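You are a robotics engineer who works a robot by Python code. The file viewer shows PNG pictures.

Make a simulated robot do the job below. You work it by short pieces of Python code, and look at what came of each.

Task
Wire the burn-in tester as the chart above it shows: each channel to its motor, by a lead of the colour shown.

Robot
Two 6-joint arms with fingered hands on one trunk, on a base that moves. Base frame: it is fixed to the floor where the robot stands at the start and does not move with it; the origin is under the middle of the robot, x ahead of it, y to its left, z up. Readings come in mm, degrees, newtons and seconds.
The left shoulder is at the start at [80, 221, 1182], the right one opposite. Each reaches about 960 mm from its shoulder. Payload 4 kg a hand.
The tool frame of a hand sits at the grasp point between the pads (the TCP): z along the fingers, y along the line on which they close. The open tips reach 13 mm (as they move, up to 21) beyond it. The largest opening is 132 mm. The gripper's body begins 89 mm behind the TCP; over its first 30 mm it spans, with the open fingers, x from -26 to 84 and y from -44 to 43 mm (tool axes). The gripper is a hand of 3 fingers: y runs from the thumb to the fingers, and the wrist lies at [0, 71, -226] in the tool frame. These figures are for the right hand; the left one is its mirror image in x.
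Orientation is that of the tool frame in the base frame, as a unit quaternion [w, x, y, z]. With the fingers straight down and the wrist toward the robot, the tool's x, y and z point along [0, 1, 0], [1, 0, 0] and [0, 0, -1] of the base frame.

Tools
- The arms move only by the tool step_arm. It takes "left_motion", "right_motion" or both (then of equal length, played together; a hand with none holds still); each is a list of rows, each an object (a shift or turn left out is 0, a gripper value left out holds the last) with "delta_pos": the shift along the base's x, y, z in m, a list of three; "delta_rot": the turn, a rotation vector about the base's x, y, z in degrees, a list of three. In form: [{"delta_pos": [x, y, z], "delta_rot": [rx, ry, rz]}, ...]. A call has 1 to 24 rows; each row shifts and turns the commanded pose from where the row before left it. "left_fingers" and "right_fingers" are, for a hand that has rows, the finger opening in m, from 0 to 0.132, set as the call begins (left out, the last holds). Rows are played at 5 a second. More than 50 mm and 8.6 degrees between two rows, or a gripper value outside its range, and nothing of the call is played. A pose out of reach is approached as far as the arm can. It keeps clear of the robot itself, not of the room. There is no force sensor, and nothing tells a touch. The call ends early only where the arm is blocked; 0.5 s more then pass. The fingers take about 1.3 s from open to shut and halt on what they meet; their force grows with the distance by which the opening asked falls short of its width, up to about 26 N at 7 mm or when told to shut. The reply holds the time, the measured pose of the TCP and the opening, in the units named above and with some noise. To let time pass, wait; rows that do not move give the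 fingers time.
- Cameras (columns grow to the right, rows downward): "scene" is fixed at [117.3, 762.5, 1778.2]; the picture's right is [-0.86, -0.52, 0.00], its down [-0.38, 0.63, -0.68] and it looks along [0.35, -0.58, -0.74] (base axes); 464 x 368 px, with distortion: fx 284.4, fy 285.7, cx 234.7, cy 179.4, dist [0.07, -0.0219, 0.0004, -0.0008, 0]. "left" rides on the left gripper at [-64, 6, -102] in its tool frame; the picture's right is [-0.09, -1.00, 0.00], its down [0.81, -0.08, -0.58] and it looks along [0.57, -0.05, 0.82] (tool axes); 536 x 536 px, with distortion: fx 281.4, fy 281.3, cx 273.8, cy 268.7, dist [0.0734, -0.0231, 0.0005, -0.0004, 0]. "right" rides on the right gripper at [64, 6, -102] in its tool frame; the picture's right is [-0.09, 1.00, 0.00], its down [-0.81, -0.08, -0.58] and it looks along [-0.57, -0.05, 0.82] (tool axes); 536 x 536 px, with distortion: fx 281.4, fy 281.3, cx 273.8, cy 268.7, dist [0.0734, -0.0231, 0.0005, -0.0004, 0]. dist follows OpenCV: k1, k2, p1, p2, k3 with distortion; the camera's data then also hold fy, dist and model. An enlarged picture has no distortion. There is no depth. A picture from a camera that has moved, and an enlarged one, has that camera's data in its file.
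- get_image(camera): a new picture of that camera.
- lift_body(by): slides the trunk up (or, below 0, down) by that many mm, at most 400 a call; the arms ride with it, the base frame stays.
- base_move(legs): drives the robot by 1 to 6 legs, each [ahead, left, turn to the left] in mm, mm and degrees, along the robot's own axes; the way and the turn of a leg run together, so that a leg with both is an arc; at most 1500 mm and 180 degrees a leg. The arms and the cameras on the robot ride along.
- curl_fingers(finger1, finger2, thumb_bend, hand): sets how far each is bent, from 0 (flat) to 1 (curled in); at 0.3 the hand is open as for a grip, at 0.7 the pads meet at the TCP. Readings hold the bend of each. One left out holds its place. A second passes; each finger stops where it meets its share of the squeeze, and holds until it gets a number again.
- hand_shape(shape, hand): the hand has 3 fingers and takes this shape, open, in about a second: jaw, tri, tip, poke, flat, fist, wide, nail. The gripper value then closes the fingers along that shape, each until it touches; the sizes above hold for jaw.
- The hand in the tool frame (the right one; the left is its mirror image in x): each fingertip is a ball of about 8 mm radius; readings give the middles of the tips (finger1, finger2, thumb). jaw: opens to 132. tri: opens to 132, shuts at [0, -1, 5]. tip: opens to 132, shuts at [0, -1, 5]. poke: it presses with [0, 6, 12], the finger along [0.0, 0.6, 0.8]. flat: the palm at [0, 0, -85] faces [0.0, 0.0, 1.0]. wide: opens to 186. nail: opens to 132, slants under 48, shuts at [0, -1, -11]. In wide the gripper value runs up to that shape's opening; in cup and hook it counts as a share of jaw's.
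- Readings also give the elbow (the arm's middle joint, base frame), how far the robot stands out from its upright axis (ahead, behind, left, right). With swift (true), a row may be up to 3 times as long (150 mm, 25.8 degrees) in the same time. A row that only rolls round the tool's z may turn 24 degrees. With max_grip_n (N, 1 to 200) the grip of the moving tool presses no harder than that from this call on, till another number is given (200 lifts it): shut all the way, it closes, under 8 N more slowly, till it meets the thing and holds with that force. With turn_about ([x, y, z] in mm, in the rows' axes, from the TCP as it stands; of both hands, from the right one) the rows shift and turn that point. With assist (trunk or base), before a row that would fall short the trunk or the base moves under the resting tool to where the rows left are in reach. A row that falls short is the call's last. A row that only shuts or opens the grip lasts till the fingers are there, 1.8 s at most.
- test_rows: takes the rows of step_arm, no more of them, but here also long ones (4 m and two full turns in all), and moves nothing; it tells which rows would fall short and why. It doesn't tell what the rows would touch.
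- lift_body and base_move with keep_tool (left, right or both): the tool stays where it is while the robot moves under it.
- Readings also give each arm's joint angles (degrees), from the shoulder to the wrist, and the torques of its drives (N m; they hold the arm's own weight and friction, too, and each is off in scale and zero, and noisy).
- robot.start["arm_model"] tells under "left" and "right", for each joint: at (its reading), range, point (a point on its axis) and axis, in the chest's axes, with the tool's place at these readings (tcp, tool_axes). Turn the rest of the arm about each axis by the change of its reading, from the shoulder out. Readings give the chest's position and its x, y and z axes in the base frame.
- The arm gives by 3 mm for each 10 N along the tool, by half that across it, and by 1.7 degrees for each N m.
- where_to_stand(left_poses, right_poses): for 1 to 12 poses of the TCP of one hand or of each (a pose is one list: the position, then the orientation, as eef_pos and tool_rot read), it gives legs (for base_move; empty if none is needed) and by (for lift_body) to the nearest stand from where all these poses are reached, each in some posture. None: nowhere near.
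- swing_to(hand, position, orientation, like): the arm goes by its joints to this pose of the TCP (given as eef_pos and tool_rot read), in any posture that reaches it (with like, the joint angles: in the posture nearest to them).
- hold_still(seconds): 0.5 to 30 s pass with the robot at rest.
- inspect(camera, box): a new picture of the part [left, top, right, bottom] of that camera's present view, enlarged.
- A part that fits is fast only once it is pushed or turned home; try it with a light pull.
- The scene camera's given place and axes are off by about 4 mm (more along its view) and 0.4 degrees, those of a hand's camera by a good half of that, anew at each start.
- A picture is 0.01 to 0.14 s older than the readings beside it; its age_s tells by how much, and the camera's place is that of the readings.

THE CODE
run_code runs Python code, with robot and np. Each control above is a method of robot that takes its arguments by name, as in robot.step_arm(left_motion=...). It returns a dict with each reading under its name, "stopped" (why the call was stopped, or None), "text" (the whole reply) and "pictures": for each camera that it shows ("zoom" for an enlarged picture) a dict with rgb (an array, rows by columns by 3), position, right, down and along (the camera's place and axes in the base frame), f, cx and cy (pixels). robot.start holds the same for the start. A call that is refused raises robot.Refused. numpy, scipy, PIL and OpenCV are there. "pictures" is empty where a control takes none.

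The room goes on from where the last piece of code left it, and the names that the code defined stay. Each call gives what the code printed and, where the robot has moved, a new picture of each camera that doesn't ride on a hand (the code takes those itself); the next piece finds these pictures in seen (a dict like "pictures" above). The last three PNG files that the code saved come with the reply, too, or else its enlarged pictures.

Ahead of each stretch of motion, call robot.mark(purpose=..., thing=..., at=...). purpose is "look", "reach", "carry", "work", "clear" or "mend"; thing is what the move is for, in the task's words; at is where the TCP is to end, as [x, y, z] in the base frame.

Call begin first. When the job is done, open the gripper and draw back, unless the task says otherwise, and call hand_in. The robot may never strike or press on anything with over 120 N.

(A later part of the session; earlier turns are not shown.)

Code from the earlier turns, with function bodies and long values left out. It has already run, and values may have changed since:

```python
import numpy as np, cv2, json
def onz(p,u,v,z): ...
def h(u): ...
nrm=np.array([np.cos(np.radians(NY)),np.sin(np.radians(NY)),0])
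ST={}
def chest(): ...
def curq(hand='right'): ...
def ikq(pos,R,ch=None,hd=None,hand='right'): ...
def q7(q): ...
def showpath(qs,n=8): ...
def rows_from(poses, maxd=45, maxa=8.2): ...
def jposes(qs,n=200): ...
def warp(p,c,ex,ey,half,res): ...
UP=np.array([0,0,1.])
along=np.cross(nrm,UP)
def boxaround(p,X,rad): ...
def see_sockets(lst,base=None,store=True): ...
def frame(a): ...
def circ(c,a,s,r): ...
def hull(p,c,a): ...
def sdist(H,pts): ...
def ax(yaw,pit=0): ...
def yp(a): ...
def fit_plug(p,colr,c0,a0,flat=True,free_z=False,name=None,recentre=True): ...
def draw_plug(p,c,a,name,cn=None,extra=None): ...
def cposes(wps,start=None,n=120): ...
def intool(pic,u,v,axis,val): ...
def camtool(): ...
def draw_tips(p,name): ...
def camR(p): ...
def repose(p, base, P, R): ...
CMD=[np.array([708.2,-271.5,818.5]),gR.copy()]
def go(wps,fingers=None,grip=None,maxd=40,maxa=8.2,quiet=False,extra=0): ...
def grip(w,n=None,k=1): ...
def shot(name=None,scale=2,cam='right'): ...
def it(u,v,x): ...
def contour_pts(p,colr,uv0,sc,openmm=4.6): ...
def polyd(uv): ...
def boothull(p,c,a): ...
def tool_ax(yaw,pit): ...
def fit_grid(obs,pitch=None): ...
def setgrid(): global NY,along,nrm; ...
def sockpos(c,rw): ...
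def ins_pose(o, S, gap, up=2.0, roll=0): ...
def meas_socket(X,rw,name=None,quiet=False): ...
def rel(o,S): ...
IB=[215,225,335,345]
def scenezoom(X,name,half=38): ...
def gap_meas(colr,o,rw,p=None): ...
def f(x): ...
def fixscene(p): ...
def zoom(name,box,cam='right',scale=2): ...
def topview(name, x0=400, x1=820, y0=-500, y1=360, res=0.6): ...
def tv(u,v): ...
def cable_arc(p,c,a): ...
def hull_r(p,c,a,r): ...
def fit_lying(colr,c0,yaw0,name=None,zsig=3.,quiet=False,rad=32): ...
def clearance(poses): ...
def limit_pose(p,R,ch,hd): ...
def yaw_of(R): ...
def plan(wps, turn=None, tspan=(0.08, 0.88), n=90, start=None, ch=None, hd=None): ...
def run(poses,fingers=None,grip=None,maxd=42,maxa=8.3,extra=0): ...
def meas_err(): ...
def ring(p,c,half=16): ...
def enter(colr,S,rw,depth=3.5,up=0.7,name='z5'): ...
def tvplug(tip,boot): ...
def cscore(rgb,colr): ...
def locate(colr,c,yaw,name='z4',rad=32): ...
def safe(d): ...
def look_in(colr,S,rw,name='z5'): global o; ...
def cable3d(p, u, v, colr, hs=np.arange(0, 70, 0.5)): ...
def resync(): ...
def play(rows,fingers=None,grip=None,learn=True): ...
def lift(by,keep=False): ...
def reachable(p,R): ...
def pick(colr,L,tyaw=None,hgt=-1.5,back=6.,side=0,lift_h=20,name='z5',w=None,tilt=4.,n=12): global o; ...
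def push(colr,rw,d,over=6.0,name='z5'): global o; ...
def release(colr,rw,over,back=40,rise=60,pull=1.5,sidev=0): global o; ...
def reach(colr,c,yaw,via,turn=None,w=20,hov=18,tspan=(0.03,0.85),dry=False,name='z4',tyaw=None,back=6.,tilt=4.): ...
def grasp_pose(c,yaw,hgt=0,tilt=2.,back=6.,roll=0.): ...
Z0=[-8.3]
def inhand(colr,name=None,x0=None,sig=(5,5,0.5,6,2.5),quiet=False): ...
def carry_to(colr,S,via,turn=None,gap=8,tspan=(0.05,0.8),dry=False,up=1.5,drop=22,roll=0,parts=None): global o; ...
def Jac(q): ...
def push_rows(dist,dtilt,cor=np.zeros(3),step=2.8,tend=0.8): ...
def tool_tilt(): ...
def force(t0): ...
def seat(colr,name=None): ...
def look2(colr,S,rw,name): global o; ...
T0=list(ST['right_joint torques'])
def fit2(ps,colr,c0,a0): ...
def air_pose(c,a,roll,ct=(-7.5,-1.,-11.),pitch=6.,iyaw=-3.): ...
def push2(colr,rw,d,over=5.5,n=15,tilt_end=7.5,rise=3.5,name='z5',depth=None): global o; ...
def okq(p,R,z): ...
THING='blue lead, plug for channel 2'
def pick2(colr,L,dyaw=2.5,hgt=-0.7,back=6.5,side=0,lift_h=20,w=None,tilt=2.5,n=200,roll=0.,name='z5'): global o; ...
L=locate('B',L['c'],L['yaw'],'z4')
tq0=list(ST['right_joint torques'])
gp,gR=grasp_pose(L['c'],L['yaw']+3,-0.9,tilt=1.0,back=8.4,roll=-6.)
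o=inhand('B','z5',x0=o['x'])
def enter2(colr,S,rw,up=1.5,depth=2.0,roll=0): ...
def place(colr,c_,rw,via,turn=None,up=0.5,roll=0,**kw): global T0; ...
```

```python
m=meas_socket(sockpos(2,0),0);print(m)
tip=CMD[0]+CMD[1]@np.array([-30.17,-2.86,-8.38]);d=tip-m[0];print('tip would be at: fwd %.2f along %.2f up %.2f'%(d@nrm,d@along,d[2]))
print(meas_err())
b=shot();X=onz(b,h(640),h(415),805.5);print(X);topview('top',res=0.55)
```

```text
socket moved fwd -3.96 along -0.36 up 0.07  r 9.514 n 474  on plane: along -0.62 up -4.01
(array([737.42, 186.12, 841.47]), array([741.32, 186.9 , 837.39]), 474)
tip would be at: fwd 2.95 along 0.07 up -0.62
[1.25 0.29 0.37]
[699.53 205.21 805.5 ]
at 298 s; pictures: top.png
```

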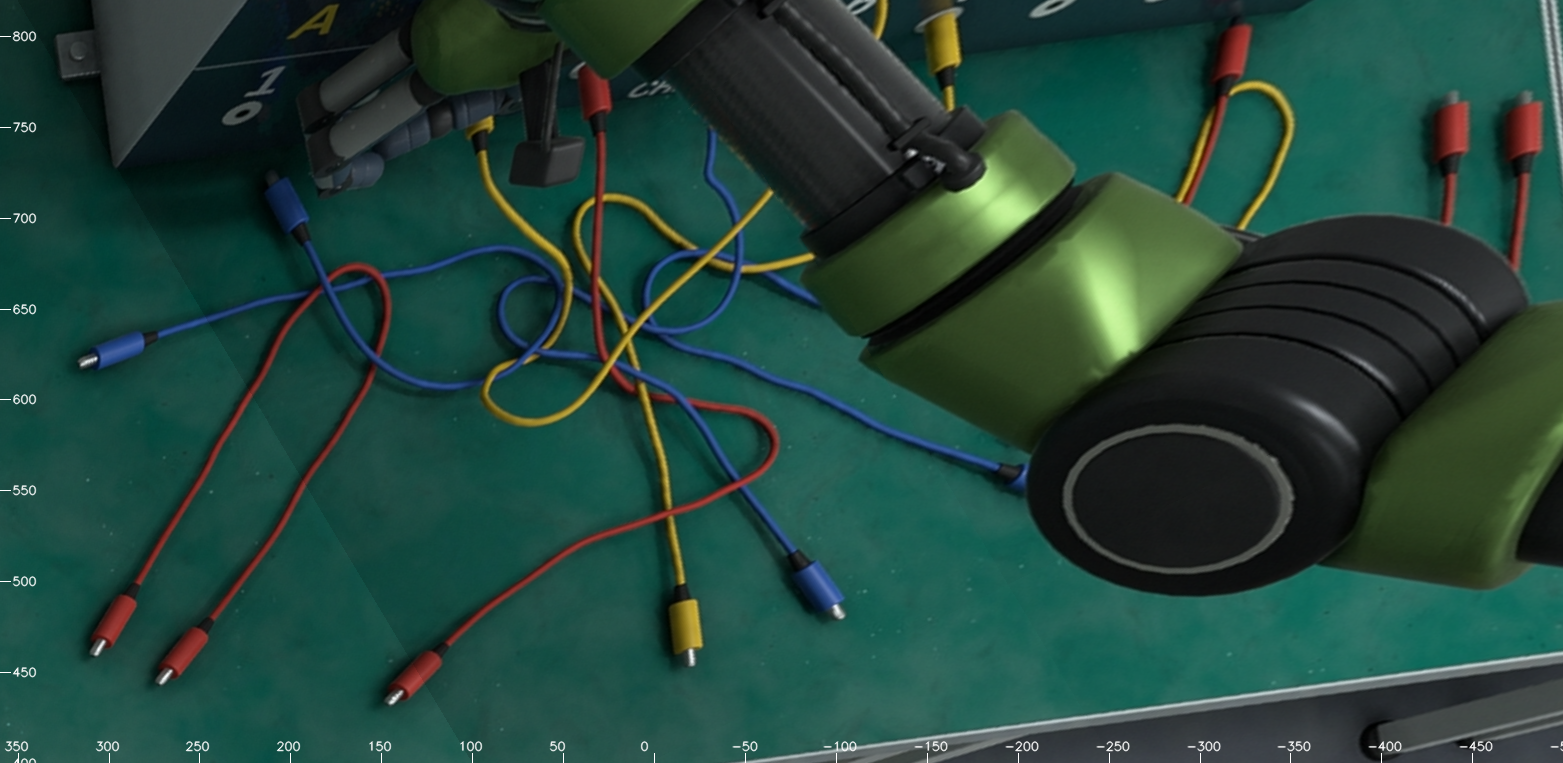

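```python
c,yaw=tvplug((268,170),(304,241));print(c,yaw);c=np.array([701.5,204.5,805.5])
for ty in (18,22,26):
    gp,gR=grasp_pose(c,ty,0,1.5,7,roll=-3.5);print(ty,clearance([(gp,gR)]),ikq(gp,gR))
gp,gR=grasp_pose(c,21,17,1.5,7,roll=-3.5)
robot.mark(purpose='mend',thing=THING,at=(gp-17*UP).tolist())
go([(CMD[0]-12*nrm-8*along,CMD[1]),(gp,gR)],fingers=17,grip=200,maxd=12,extra=1)
L=locate('B',c,yaw,'z4');shot('r2');print(meas_err())
```

```text
[707.42 202.93 805.5 ] 26.886934192476755
18 (np.float64(11.45344774027537), np.float64(798.7199240691625)) [ -28.94   41.26   36.21  -37.38 -100.31  -57.34]
22 (np.float64(9.037401833034025), np.float64(798.7199240691625)) [-29.15  39.42  39.59 -38.81 -99.22 -61.27]
26 (np.float64(6.758276299568736), np.float64(798.7199240691625)) [-29.32  37.71  42.66 -40.06 -97.88 -65.1 ]
t 299.1 cmd [695.24 201.88 814.2 ] meas-cmd [-0.14 -1.58  0.6 ] [-0.22 -0.33  0.52] w 16.4
lying [703.65 206.64 804.37] yaw 25.1 dr -0.00 inl 0.74 n 198 in tool [-9.3   2.04  9.97]
[ 0.96 -0.68  1.1 ]
at 299 s; pictures: scene, z4.png, r2.png
```

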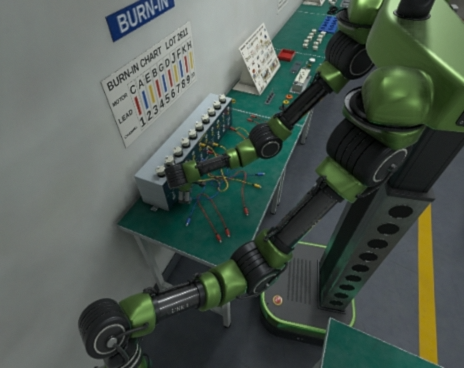

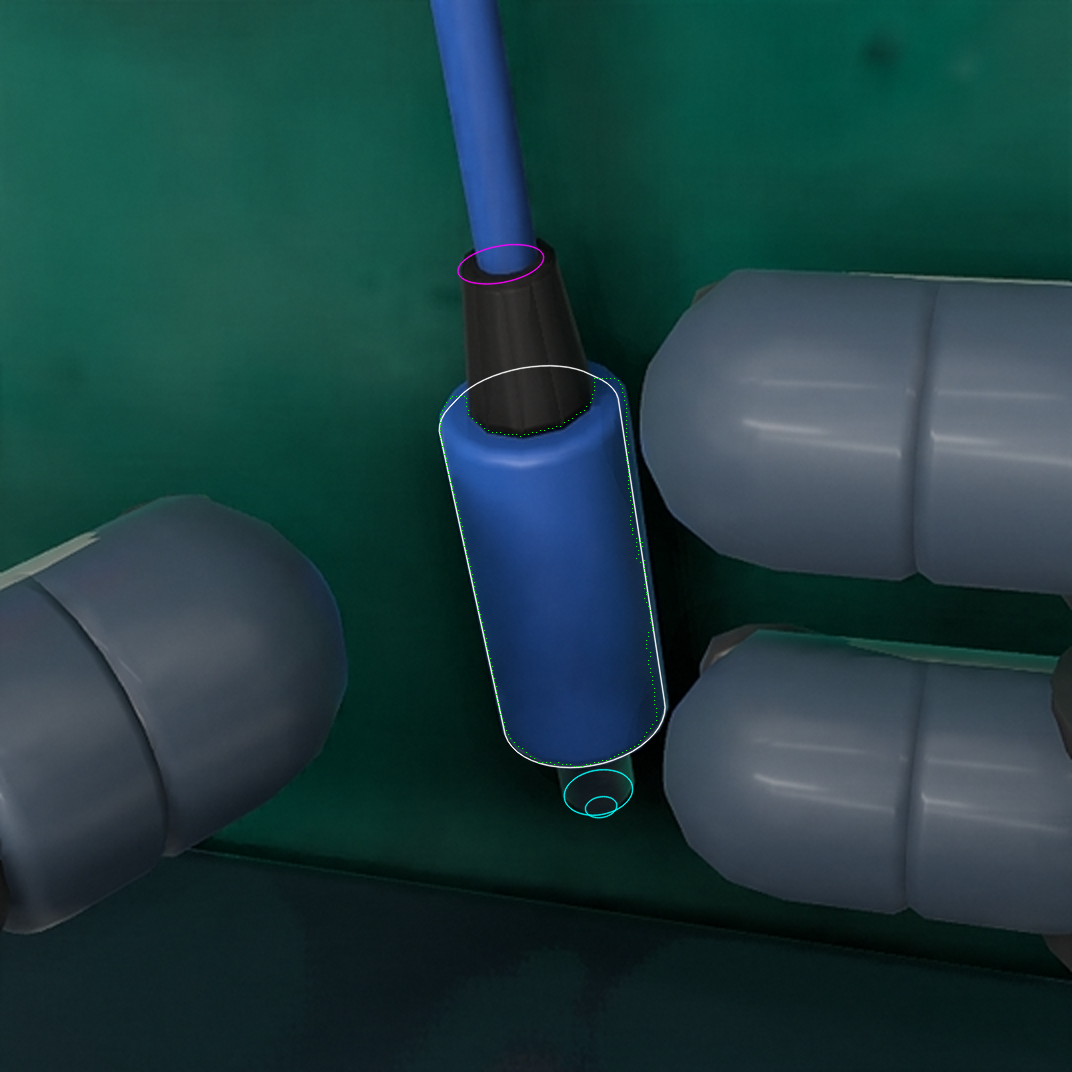

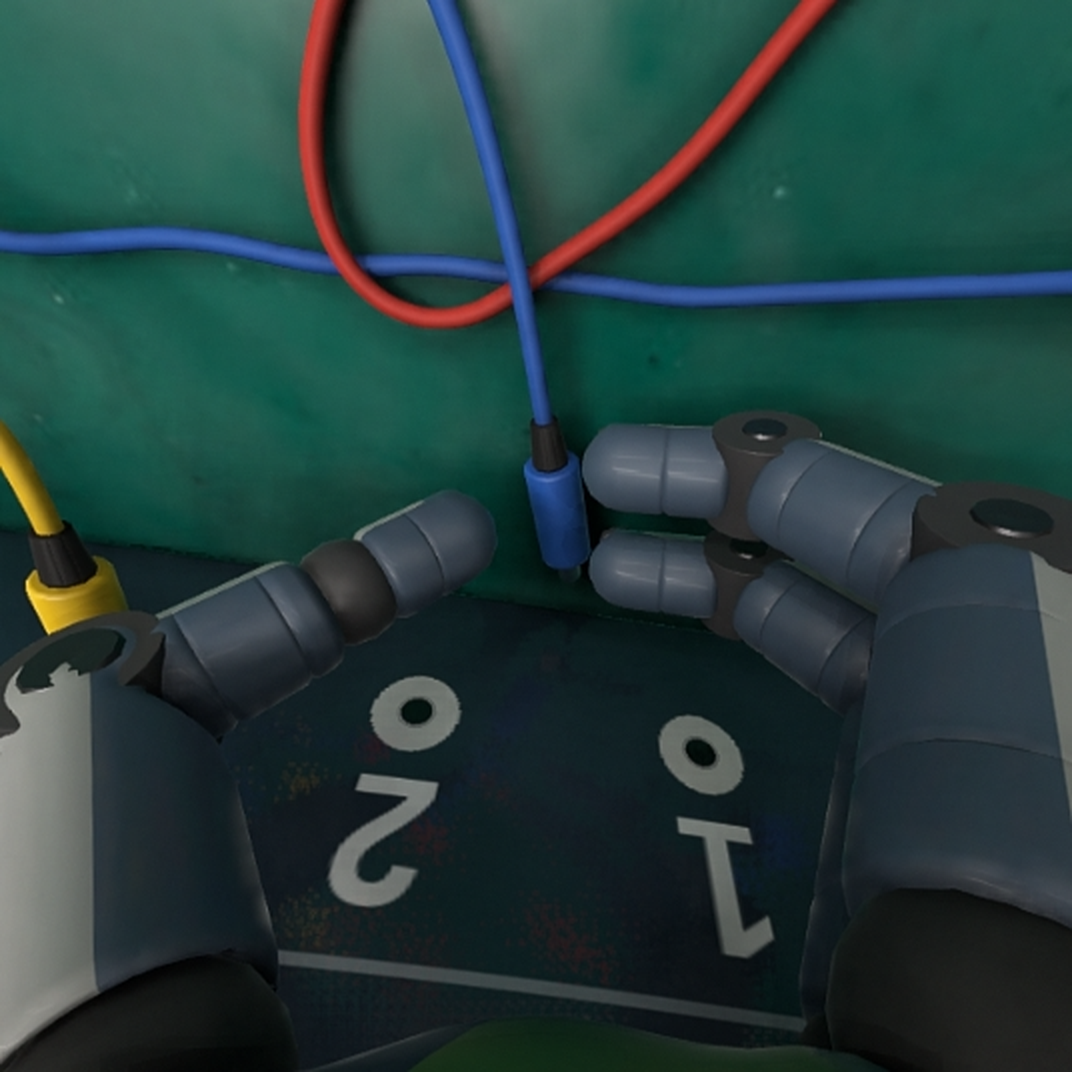

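```python
def pick3(colr,L,dyaw=3.,hgt=-0.9,back=7.,side=0,lift_v=None,w=None,tilt=1.5,n=6,roll=-3.5,name='z5',xt=-7.2):
    global o
    yaw=L['yaw']+dyaw
    gp,gR=grasp_pose(L['c']+side*np.cross(UP,ax(yaw)),yaw,hgt,back=back,tilt=tilt,roll=roll);tq0=list(ST['right_joint torques'])
    assert reachable(gp,gR),'out of reach';assert clearance([(gp,gR)])[0]>2,'panel'
    wps=[(gp+UP*4,gR)]
    if np.linalg.norm((gp-CMD[0])[:2])>4: wps=[(gp+UP*min(14,CMD[0][2]-gp[2]),gR)]+wps
    go(wps,maxd=8,quiet=True,fingers=w,grip=200 if w else None)
    e=meas_err();L2=fit_lying(colr,L['c'],L['yaw'],None,zsig=0.25,quiet=True);ds=np.zeros(3)
    if L2 is not None and L2['inl']>0.6: ds=(L2['c']-L['c']);ds[2]=0;ds=ax(yaw)*np.clip(ds@ax(yaw),-2.5,2.5)
    print('shift',ds.round(1))
    go([(gp+ds,gR)],maxd=5,quiet=True);e=meas_err();zz=CMD[0][2]+e[2];print('down: z %.1f'%zz,e);force(tq0)
    assert zz<800.6,'not down'
    grip(0,n);s=seat(colr,'z3');o=inhand(colr,None,x0=[-7,-1,Z0[0],-3.5,tilt])
    lv=UP*20 if lift_v is None else np.array(lift_v)
    robot.mark(purpose='carry',thing=THING,at=(CMD[0]+lv).tolist())
    go([(CMD[0]+lv,CMD[1])],maxd=8,quiet=True);s=seat(colr)
    o=inhand(colr,name,x0=o['x']);return o
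Z0[0]=-8.4;pick3('B',L,dyaw=0.,tilt=1.5,lift_v=UP*18-nrm*4);
```

```text
shift [0.6 0.3 0. ]
down: z 798.1 [ 0.01 -0.47  2.96]
force fwd -6.6 along 8.2 up 2.0, moment about left -1.48
t 302.4 w 9.2 [[11.9, 11.7, -12.6], [-11.5, 11.8, -11.5], [-0.6, -13.5, -13.5]] meas-cmd [ 0.38 -1.77  1.33]
seat: thumb 467.8 finger 626.9 gap 159.1 | front 934.3 junction 557.7 length 376.6 w 9.2
in hand [-6.47 -1.33 -8.45 -5.74  2.92] tip [-28.33  -3.52  -7.33] inl 0.78 n 112
seat: thumb 472.6 finger 628.3 gap 155.7 | front 937.8 junction 552.4 length 385.4 w 8.3
in hand [-6.24 -1.03 -8.47 -5.45  2.76] tip [-28.11  -3.12  -7.41] inl 0.82 n 111
at 303 s; pictures: scene, z3.png, z5.png
```

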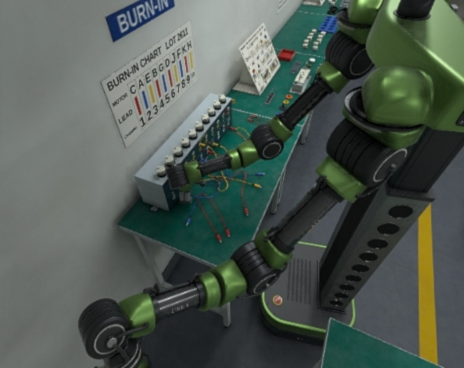

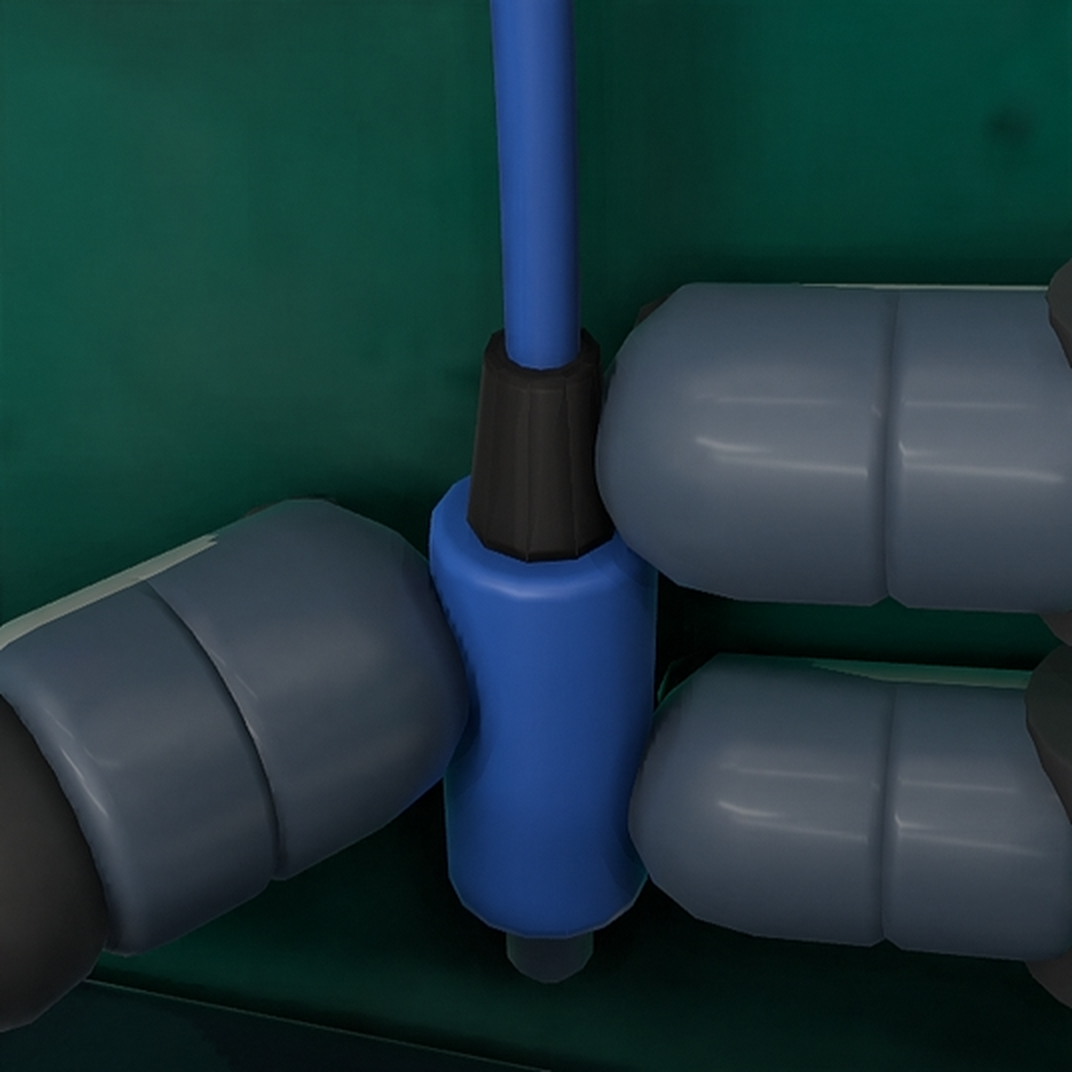

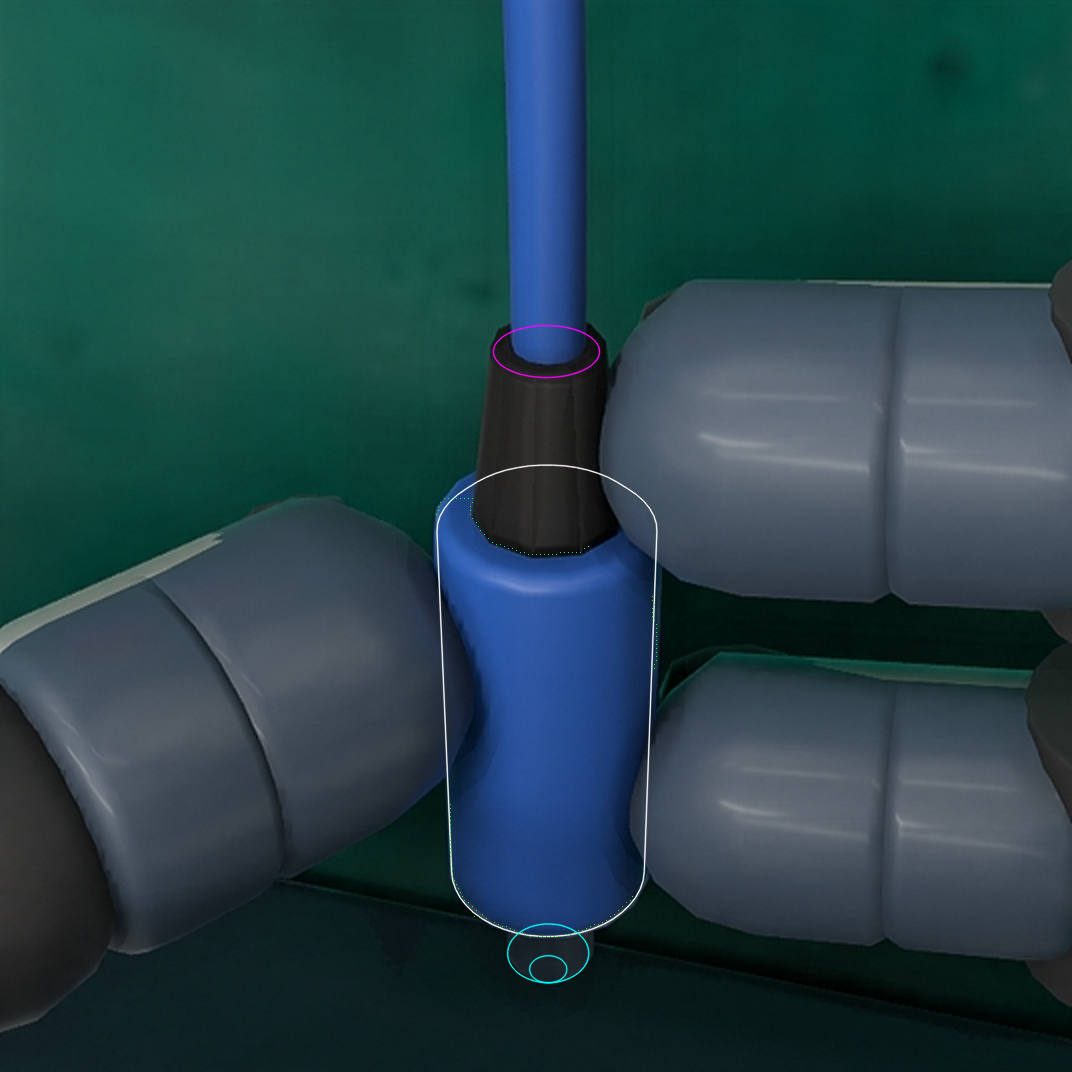

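```python
def enter2(colr,S,rw,up=1.5,depth=1.8,roll=0,n=12):
    go([ins_pose(o,S,2.8,up=up,roll=roll)],maxd=3,extra=1,quiet=True,fingers=0,grip=n)
    S2,d=look2(colr,S,rw,'z4');seat(colr)
    assert abs(d@along)<2 and abs(d[2])<2,'off'
    if np.hypot(d@along,d[2])>0.5: S2=S2+0.25*(d-nrm*(d@nrm))   # short corrections overshoot a little
    go([ins_pose(o,S2,0.8,up=up,roll=roll),ins_pose(o,S2,-depth,up=up,roll=roll)],maxd=2.5,extra=1,quiet=True)
    return look2(colr,S2,rw,'z3')
Z0[0]=-9.0;o=inhand('B',x0=o['x'])
S=sockpos(2,0)-3.3*nrm-0.7*along+0.2*UP;pp,pR=ins_pose(o,S,8,up=1.,roll=3)
robot.mark(purpose='carry',thing=THING,at=pp.tolist())
go([(pp-9*nrm,pR),(pp,pR)],maxd=8,extra=1);T0=list(ST['right_joint torques'])
S,d=look_in('B',S,0,'z2');seat('B');assert safe(d)
robot.mark(purpose='work',thing=THING,at=ins_pose(o,S,-9)[0].tolist())
S,d=enter2('B',S,0,up=1.,roll=3);seat('B');print('tilt',tool_tilt())
```

```text
in hand [-5.73 -0.94 -9.07 -5.39  3.38] tip [-27.59  -3.    -7.78] inl 0.87 n 118
t 304.9 cmd [703.14 182.84 831.77] meas-cmd [ 0.76 -0.04  0.93] [-0.06 -0.3   0.4 ] w 8.3
in hand [-5.66 -0.88 -9.1  -5.38  3.84] tip [-27.52  -2.94  -7.63] inl 0.91 n 122
socket moved fwd -0.29 along -0.04 up -0.54  r 9.140 n 500  on plane: along -0.05 up -0.78
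tip rel socket: fwd -7.78 along -0.02 up 0.39 axis yaw/pitch 7.6 0.5
seat: thumb 472.4 finger 628.1 gap 155.6 | front 932.4 junction 553.3 length 379.1 w 8.3
in hand [-5.77 -0.82 -9.08 -4.54  4.39] tip [-27.64  -2.56  -7.4 ] inl 0.93 n 121
socket moved fwd 0.36 along -0.83 up 0.12  r 9.083 n 453  on plane: along -0.82 up 0.43
tip rel socket: fwd -2.70 along 0.41 up -0.63 axis yaw/pitch 8.5 0.5
seat: thumb 481.7 finger 624.5 gap 142.8 | front 932.8 junction 556.5 length 376.3 w 7.9
in hand [-5.74 -0.8  -9.09 -4.32  4.52] tip [-27.61  -2.46  -7.36] inl 0.92 n 120
socket moved fwd 1.28 along -0.23 up -0.89  r 8.997 n 354  on plane: along -0.18 up 0.25
tip rel socket: fwd 1.76 along 0.08 up -0.28 axis yaw/pitch 7.8 0.9
seat: thumb 481.6 finger 624.6 gap 143.0 | front 935.4 junction 557.1 length 378.3 w 7.9
tilt 5.385430422328911
at 307 s; pictures: scene, z2.png, z4.png, z3.png
```

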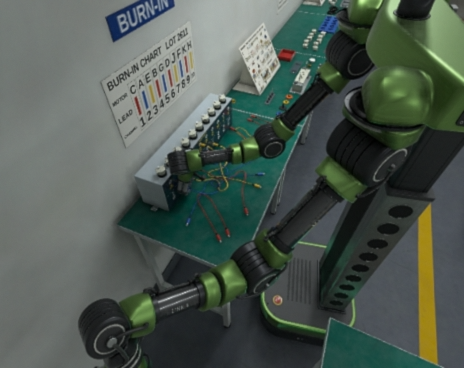

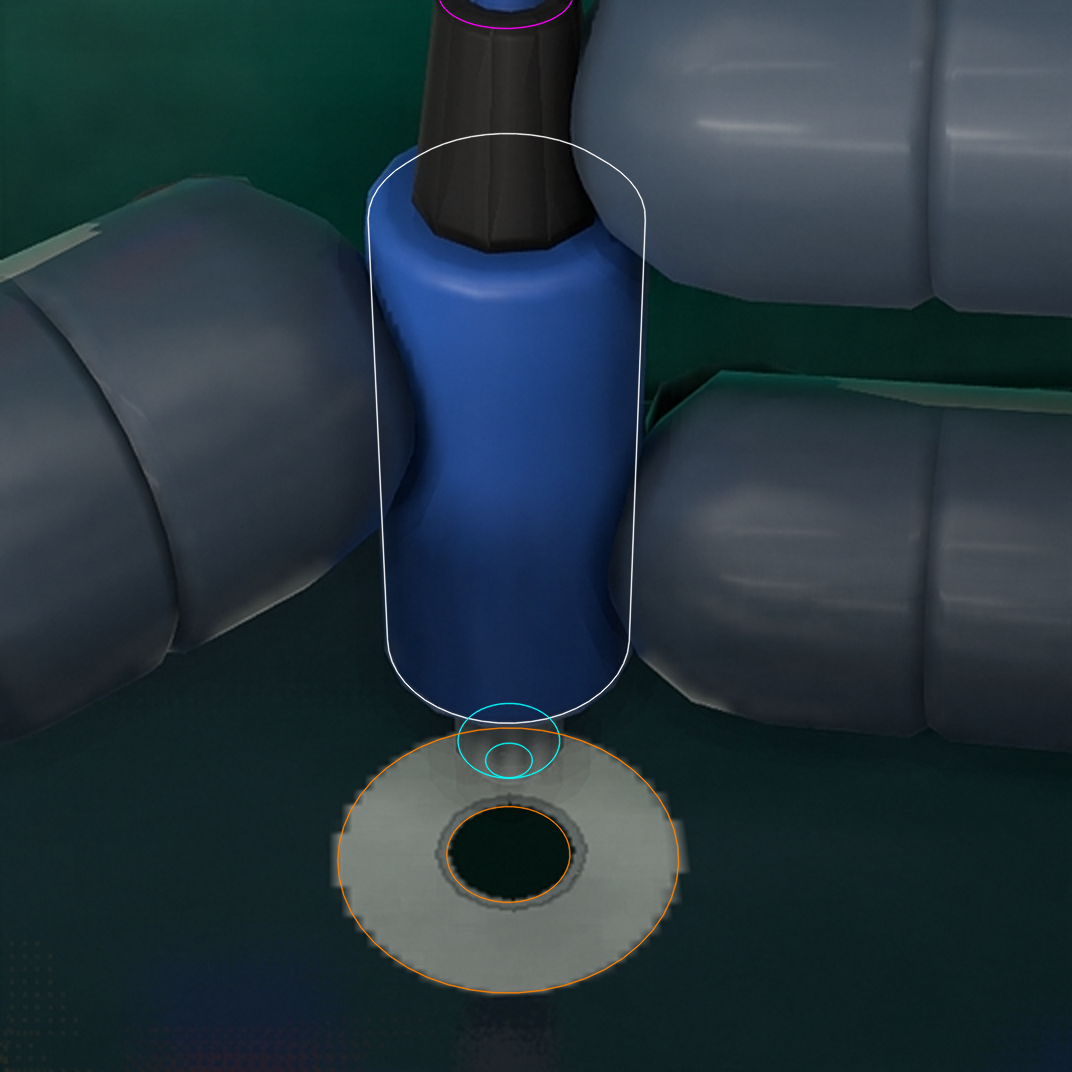

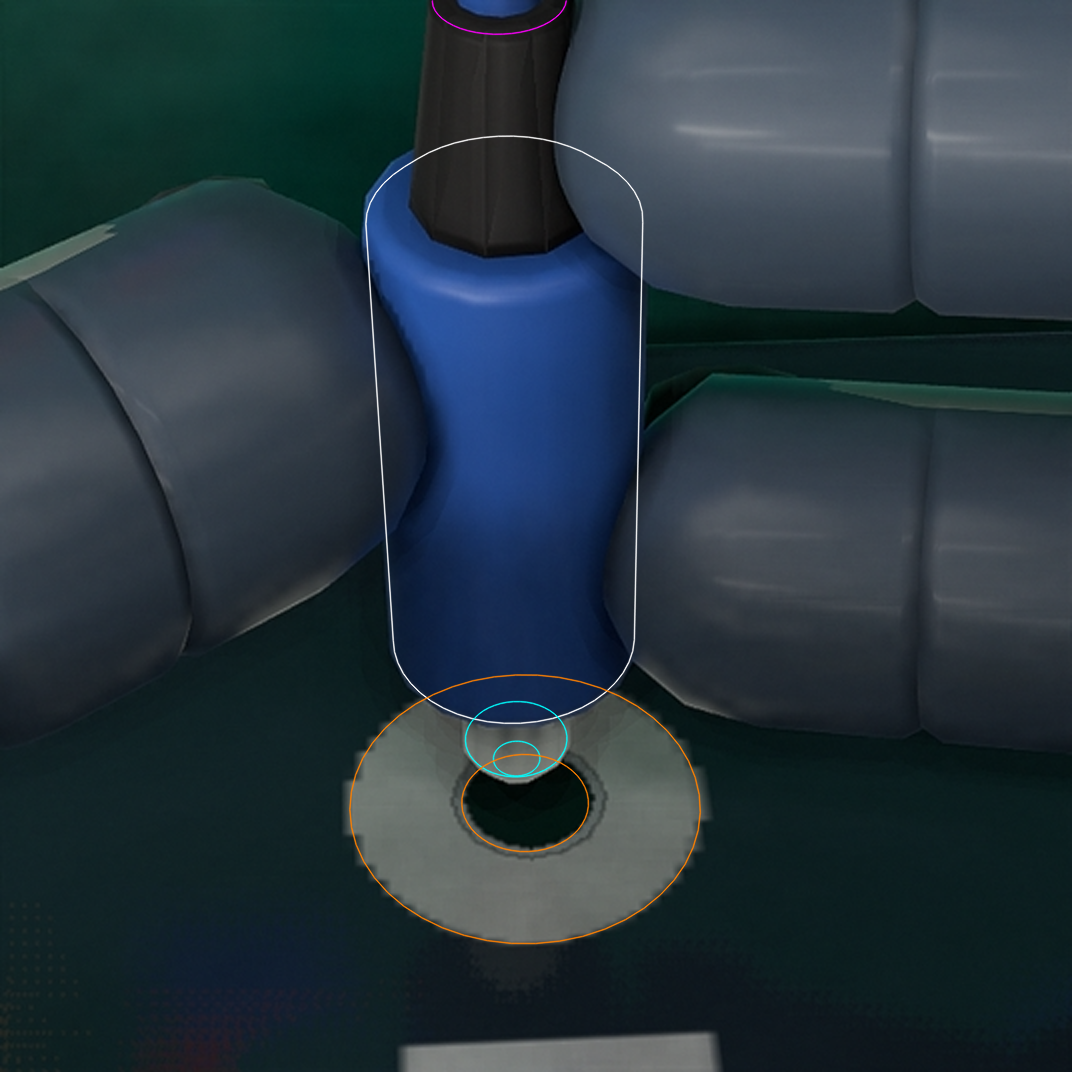

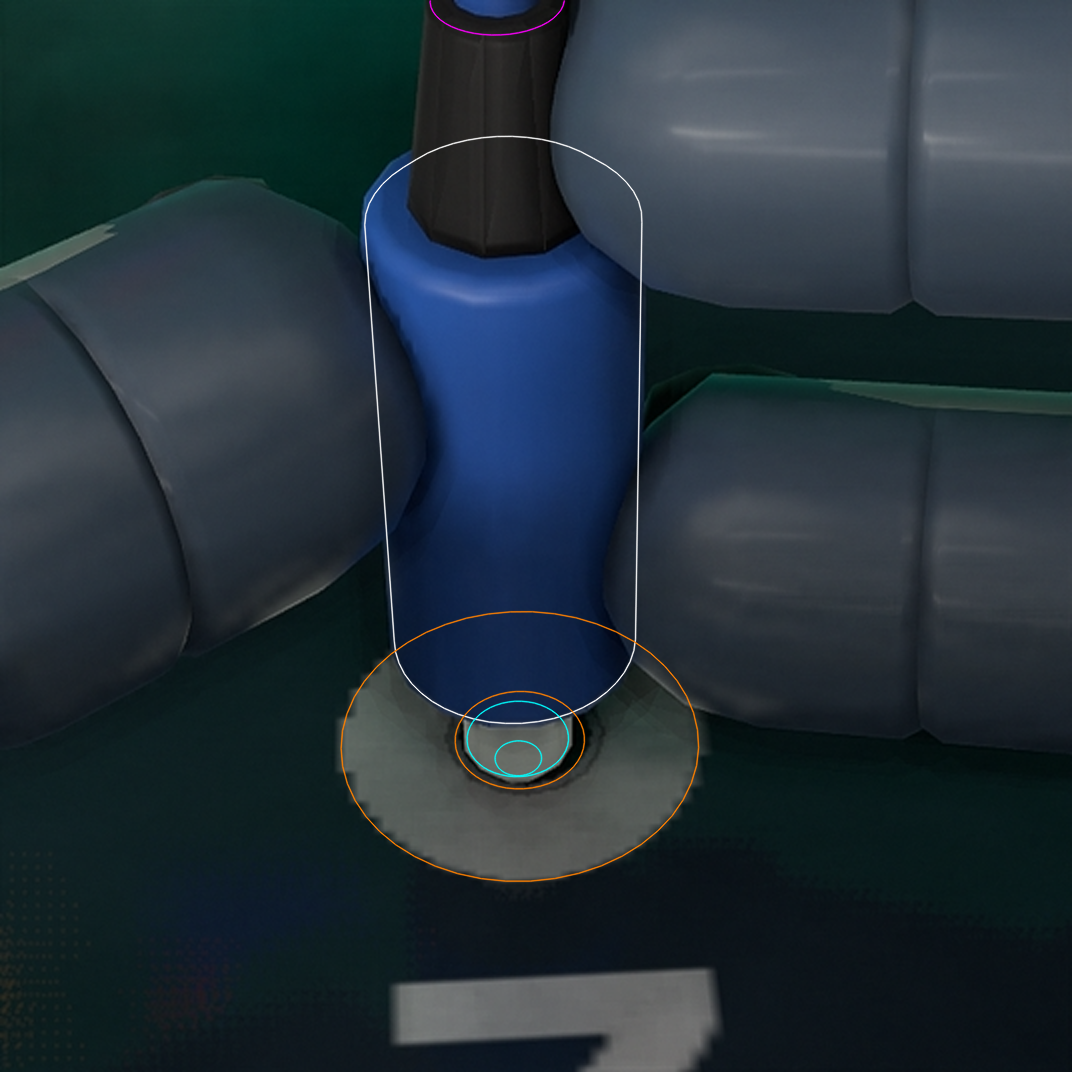

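```python
g,over=push2('B',0,d,n=16,rise=2.,depth=0.8,tilt_end=7.5,over=5.5)
```

```text
t 308.3 give 2.0
force fwd 6.7 along 0.9 up 1.7, moment about left -0.51
seat: thumb 505.8 finger 612.2 gap 106.3 | front 896.3 junction 548.4 length 348.0 w 6.8
in hand [-4.2  -0.01 -8.85 -2.51 10.13] tip [-25.84  -0.95  -4.98] inl 0.75 n 89
gap barrel to panel 0.10 mm (edge -0.30, contrast 4.45)
at 308 s; pictures: scene, z5.png
```

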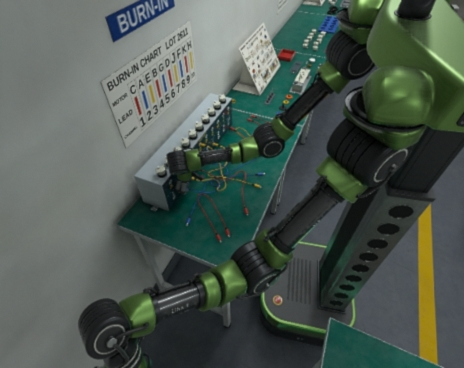

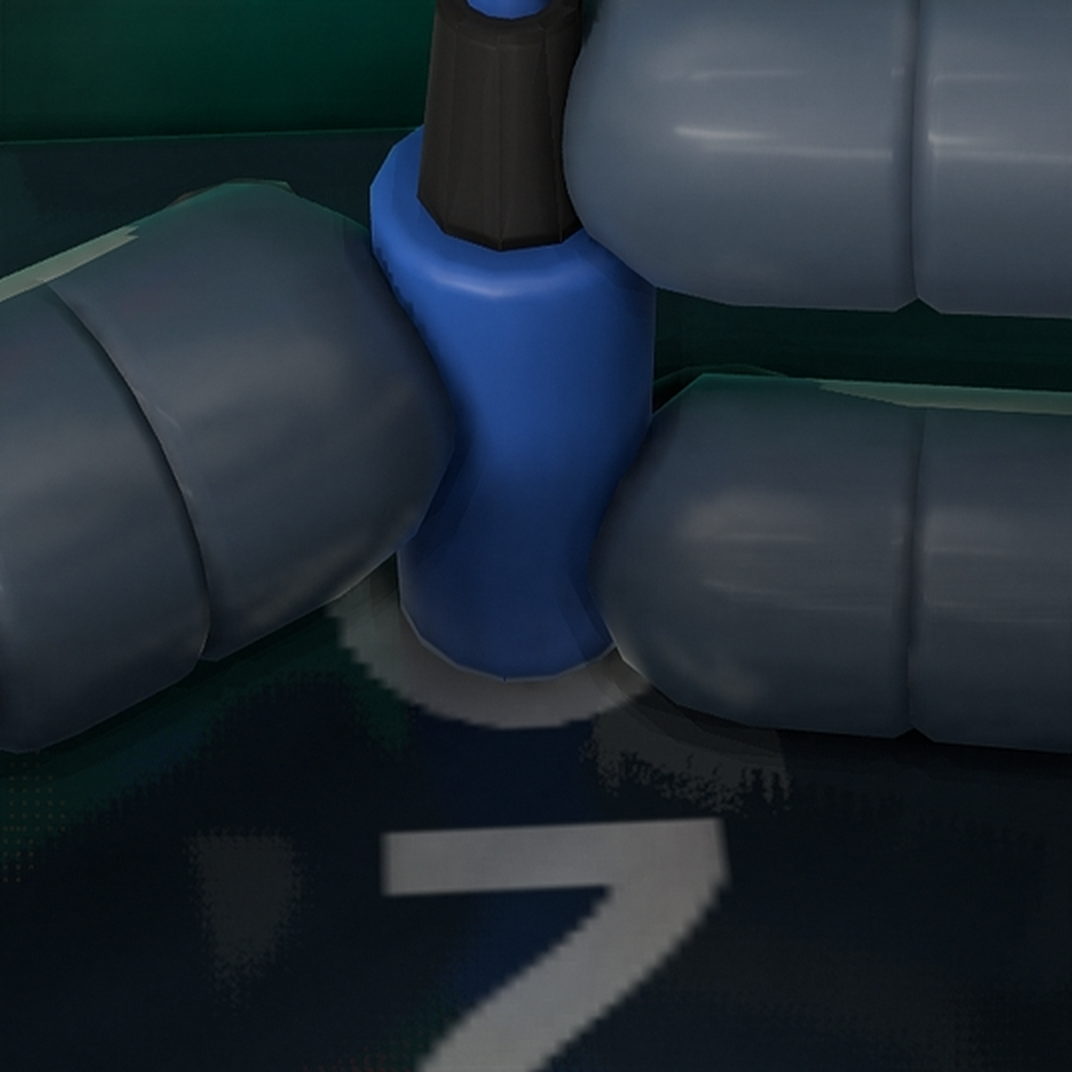

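```python
play([{'delta_pos':(nrm*2/1000).tolist()}]);force(T0);print(gap_meas('B',o,0))
release('B',0,4.2,back=40,rise=55);topview('top',res=0.55);b=shot();zoom('z5',boxaround(b,sockpos(2,0)-nrm*15,30))
```

```text
force fwd 19.5 along -3.6 up -2.4, moment about left 1.69
gap barrel to panel -0.25 mm (edge -0.05, contrast 4.55)
-0.2499999999999991
pull [0.04, 20.7, -0.55, 8.4, -0.95, 0.2, 0.16]
gap barrel to panel -0.15 mm (edge 0.35, contrast 4.81)
time: 312.0
left_eef_pos: [376.7, 829.7, 996.8]
left_tool_rot: [-0.047, 0.553, 0.796, 0.243]
left_gripper_width: 132.0
left_shape: jaw
left_bend: [0.3, 0.3, 0.3]
left_fingertips: [[-12.2, 73.5, 5.5], [11.2, 74.2, 4.6], [-0.3, -74.6, 4.0]]
left_joint angles: [40.9, 37.3, 0.0, 78.0, -30.5, -115.8, -47.2]
left_joint torques: [0.88, 27.48, -0.08, 5.49, -0.4, 0.12, 0.29]
left_elbow: [240.7, 462.2, 1110.3]
right_eef_pos: [689.0, 179.4, 883.7]
right_tool_rot: [0.067, -0.109, 0.991, 0.029]
right_gripper_width: 20.8
right_shape: nail
right_bend: [0.69, 0.7, 0.48]
right_fingertips: [[12.0, 18.4, -10.8], ... row 4: joint 5 at its end (1 is at the shoulder); short by 7.0 mm and 0.0 degrees)
right joints allow a turn about the tool's z of: [0.0, -110.0]
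trunk travel left (down, up): [-637.0, 203.0]
robot x, y, heading: [119.0, -3.3, 20.5]
stands out: [624.0, 290.0, 705.0, 315.0]
chest position: [120.5, 3.6, 1384.4]
chest axes: [[0.9369, 0.3496, -0.0028], [-0.3496, 0.9369, -0.0017], [0.002, 0.0026, 1.0]]
CMD was [683.23 180.91 888.23]
Traceback (most recent call last):
  File "code140", line 2, in <module>
    release('B',0,4.2,back=40,rise=55);topview('top',res=0.55);b=shot();zoom('z5',boxaround(b,sockpos(2,0)-nrm*15,30))
    ~~~~~~~^^^^^^^^^^^^^^^^^^^^^^^^^^^
  File "code73", line 17, in release
    go([(CMD[0]-4*nrm+20*UP,CMD[1]),(end,CMD[1])],maxd=22)
    ~~^^^^^^^^^^^^^^^^^^^^^^^^^^^^^^^^^^^^^^^^^^^^^^^^^^^^
  File "code31", line 17, in go
    r=play(rows_from(cposes(wps,start=tuple(CMD)),maxd,maxa)+[{}]*0+[{'delta_pos':[0,0,0]}]*extra,fingers,grip)
  File "code71", line 16, in play
    print(r['text'][:600],'...',r['text'][-400:]);print('CMD was',CMD[0]);CMD[1]=R;resync();raise RuntimeError('arm did not follow')
                                                                                            ^^^^^^^^^^^^^^^^^^^^^^^^^^^^^^^^^^^^^^^^
RuntimeError: arm did not follow
at 312 s; pictures: scene, 1171_zoom.png, 1174_zoom.png, 1176_zoom.png
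```

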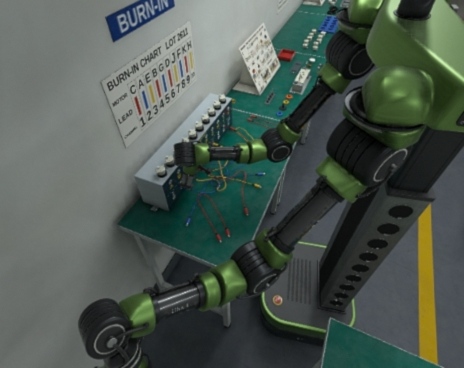

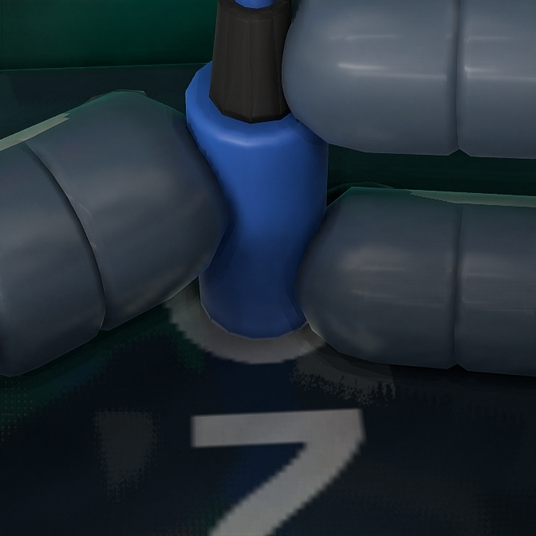

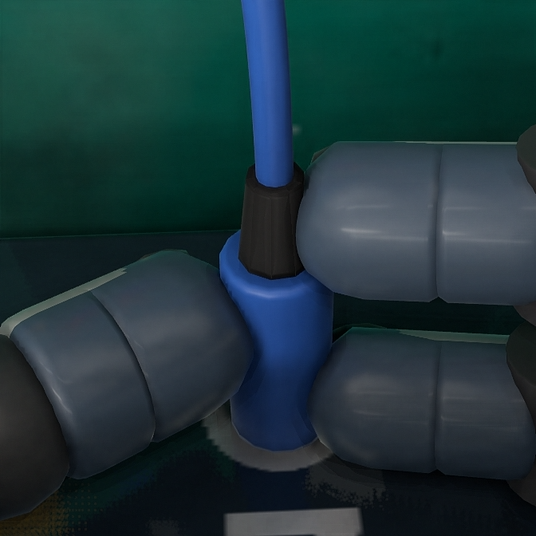

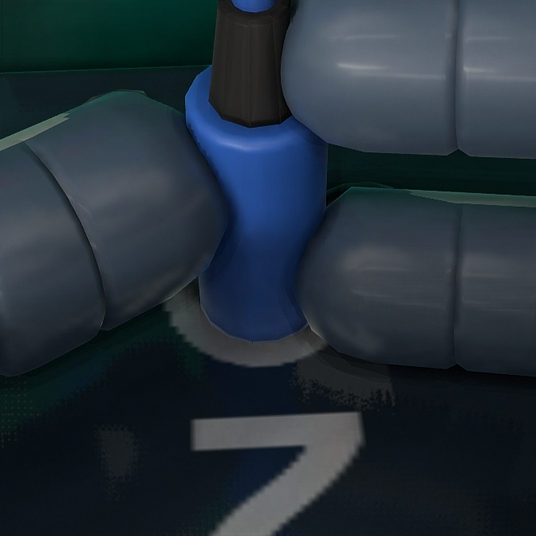

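```python
print(robot.test_rows(right_motion=[{'delta_pos':[0,0,0]}])['text'][:500]);print(CMD[0],curq())
def release(colr,rw,over,back=38,rise=50,pull=1.5,sidev=0):
    global o
    go([(CMD[0]-(over+pull)*nrm,CMD[1])],maxd=4,quiet=True);force(T0)
    o=inhand(colr,None,x0=o['x'],quiet=True) or o;g=gap_meas(colr,o,rw)
    if g>1.3: zoom('z5',IB);raise RuntimeError('came loose?')
    end=CMD[0]-back*nrm+rise*UP+sidev*along;ch,hd=chest()
    l1=limit_pose(CMD[0]-4*nrm+20*UP,CMD[1],ch,hd);l2=limit_pose(end,l1[1],ch,hd)
    robot.mark(purpose='clear',thing=THING,at=end.tolist())
    play([{'delta_pos':[0,0,0]}],21,200)
    go([l1[:2],l2[:2]],maxd=22)
topview('top',res=0.55);b=shot();zoom('z5',boxaround(b,sockpos(2,0)-nrm*15,30))
```

```text
every row is in reach
right fingertips at the last pose, as now bent (base frame): [[673.0, 195.0, 895.0], [696.0, 200.0, 898.0], [692.0, 162.0, 896.0]]
[690.72 178.95 883.67] [ -27.2   28.2   75.   -38.5 -115.5  -65.3]
at 312 s; pictures: scene, top.png, z5.png
```

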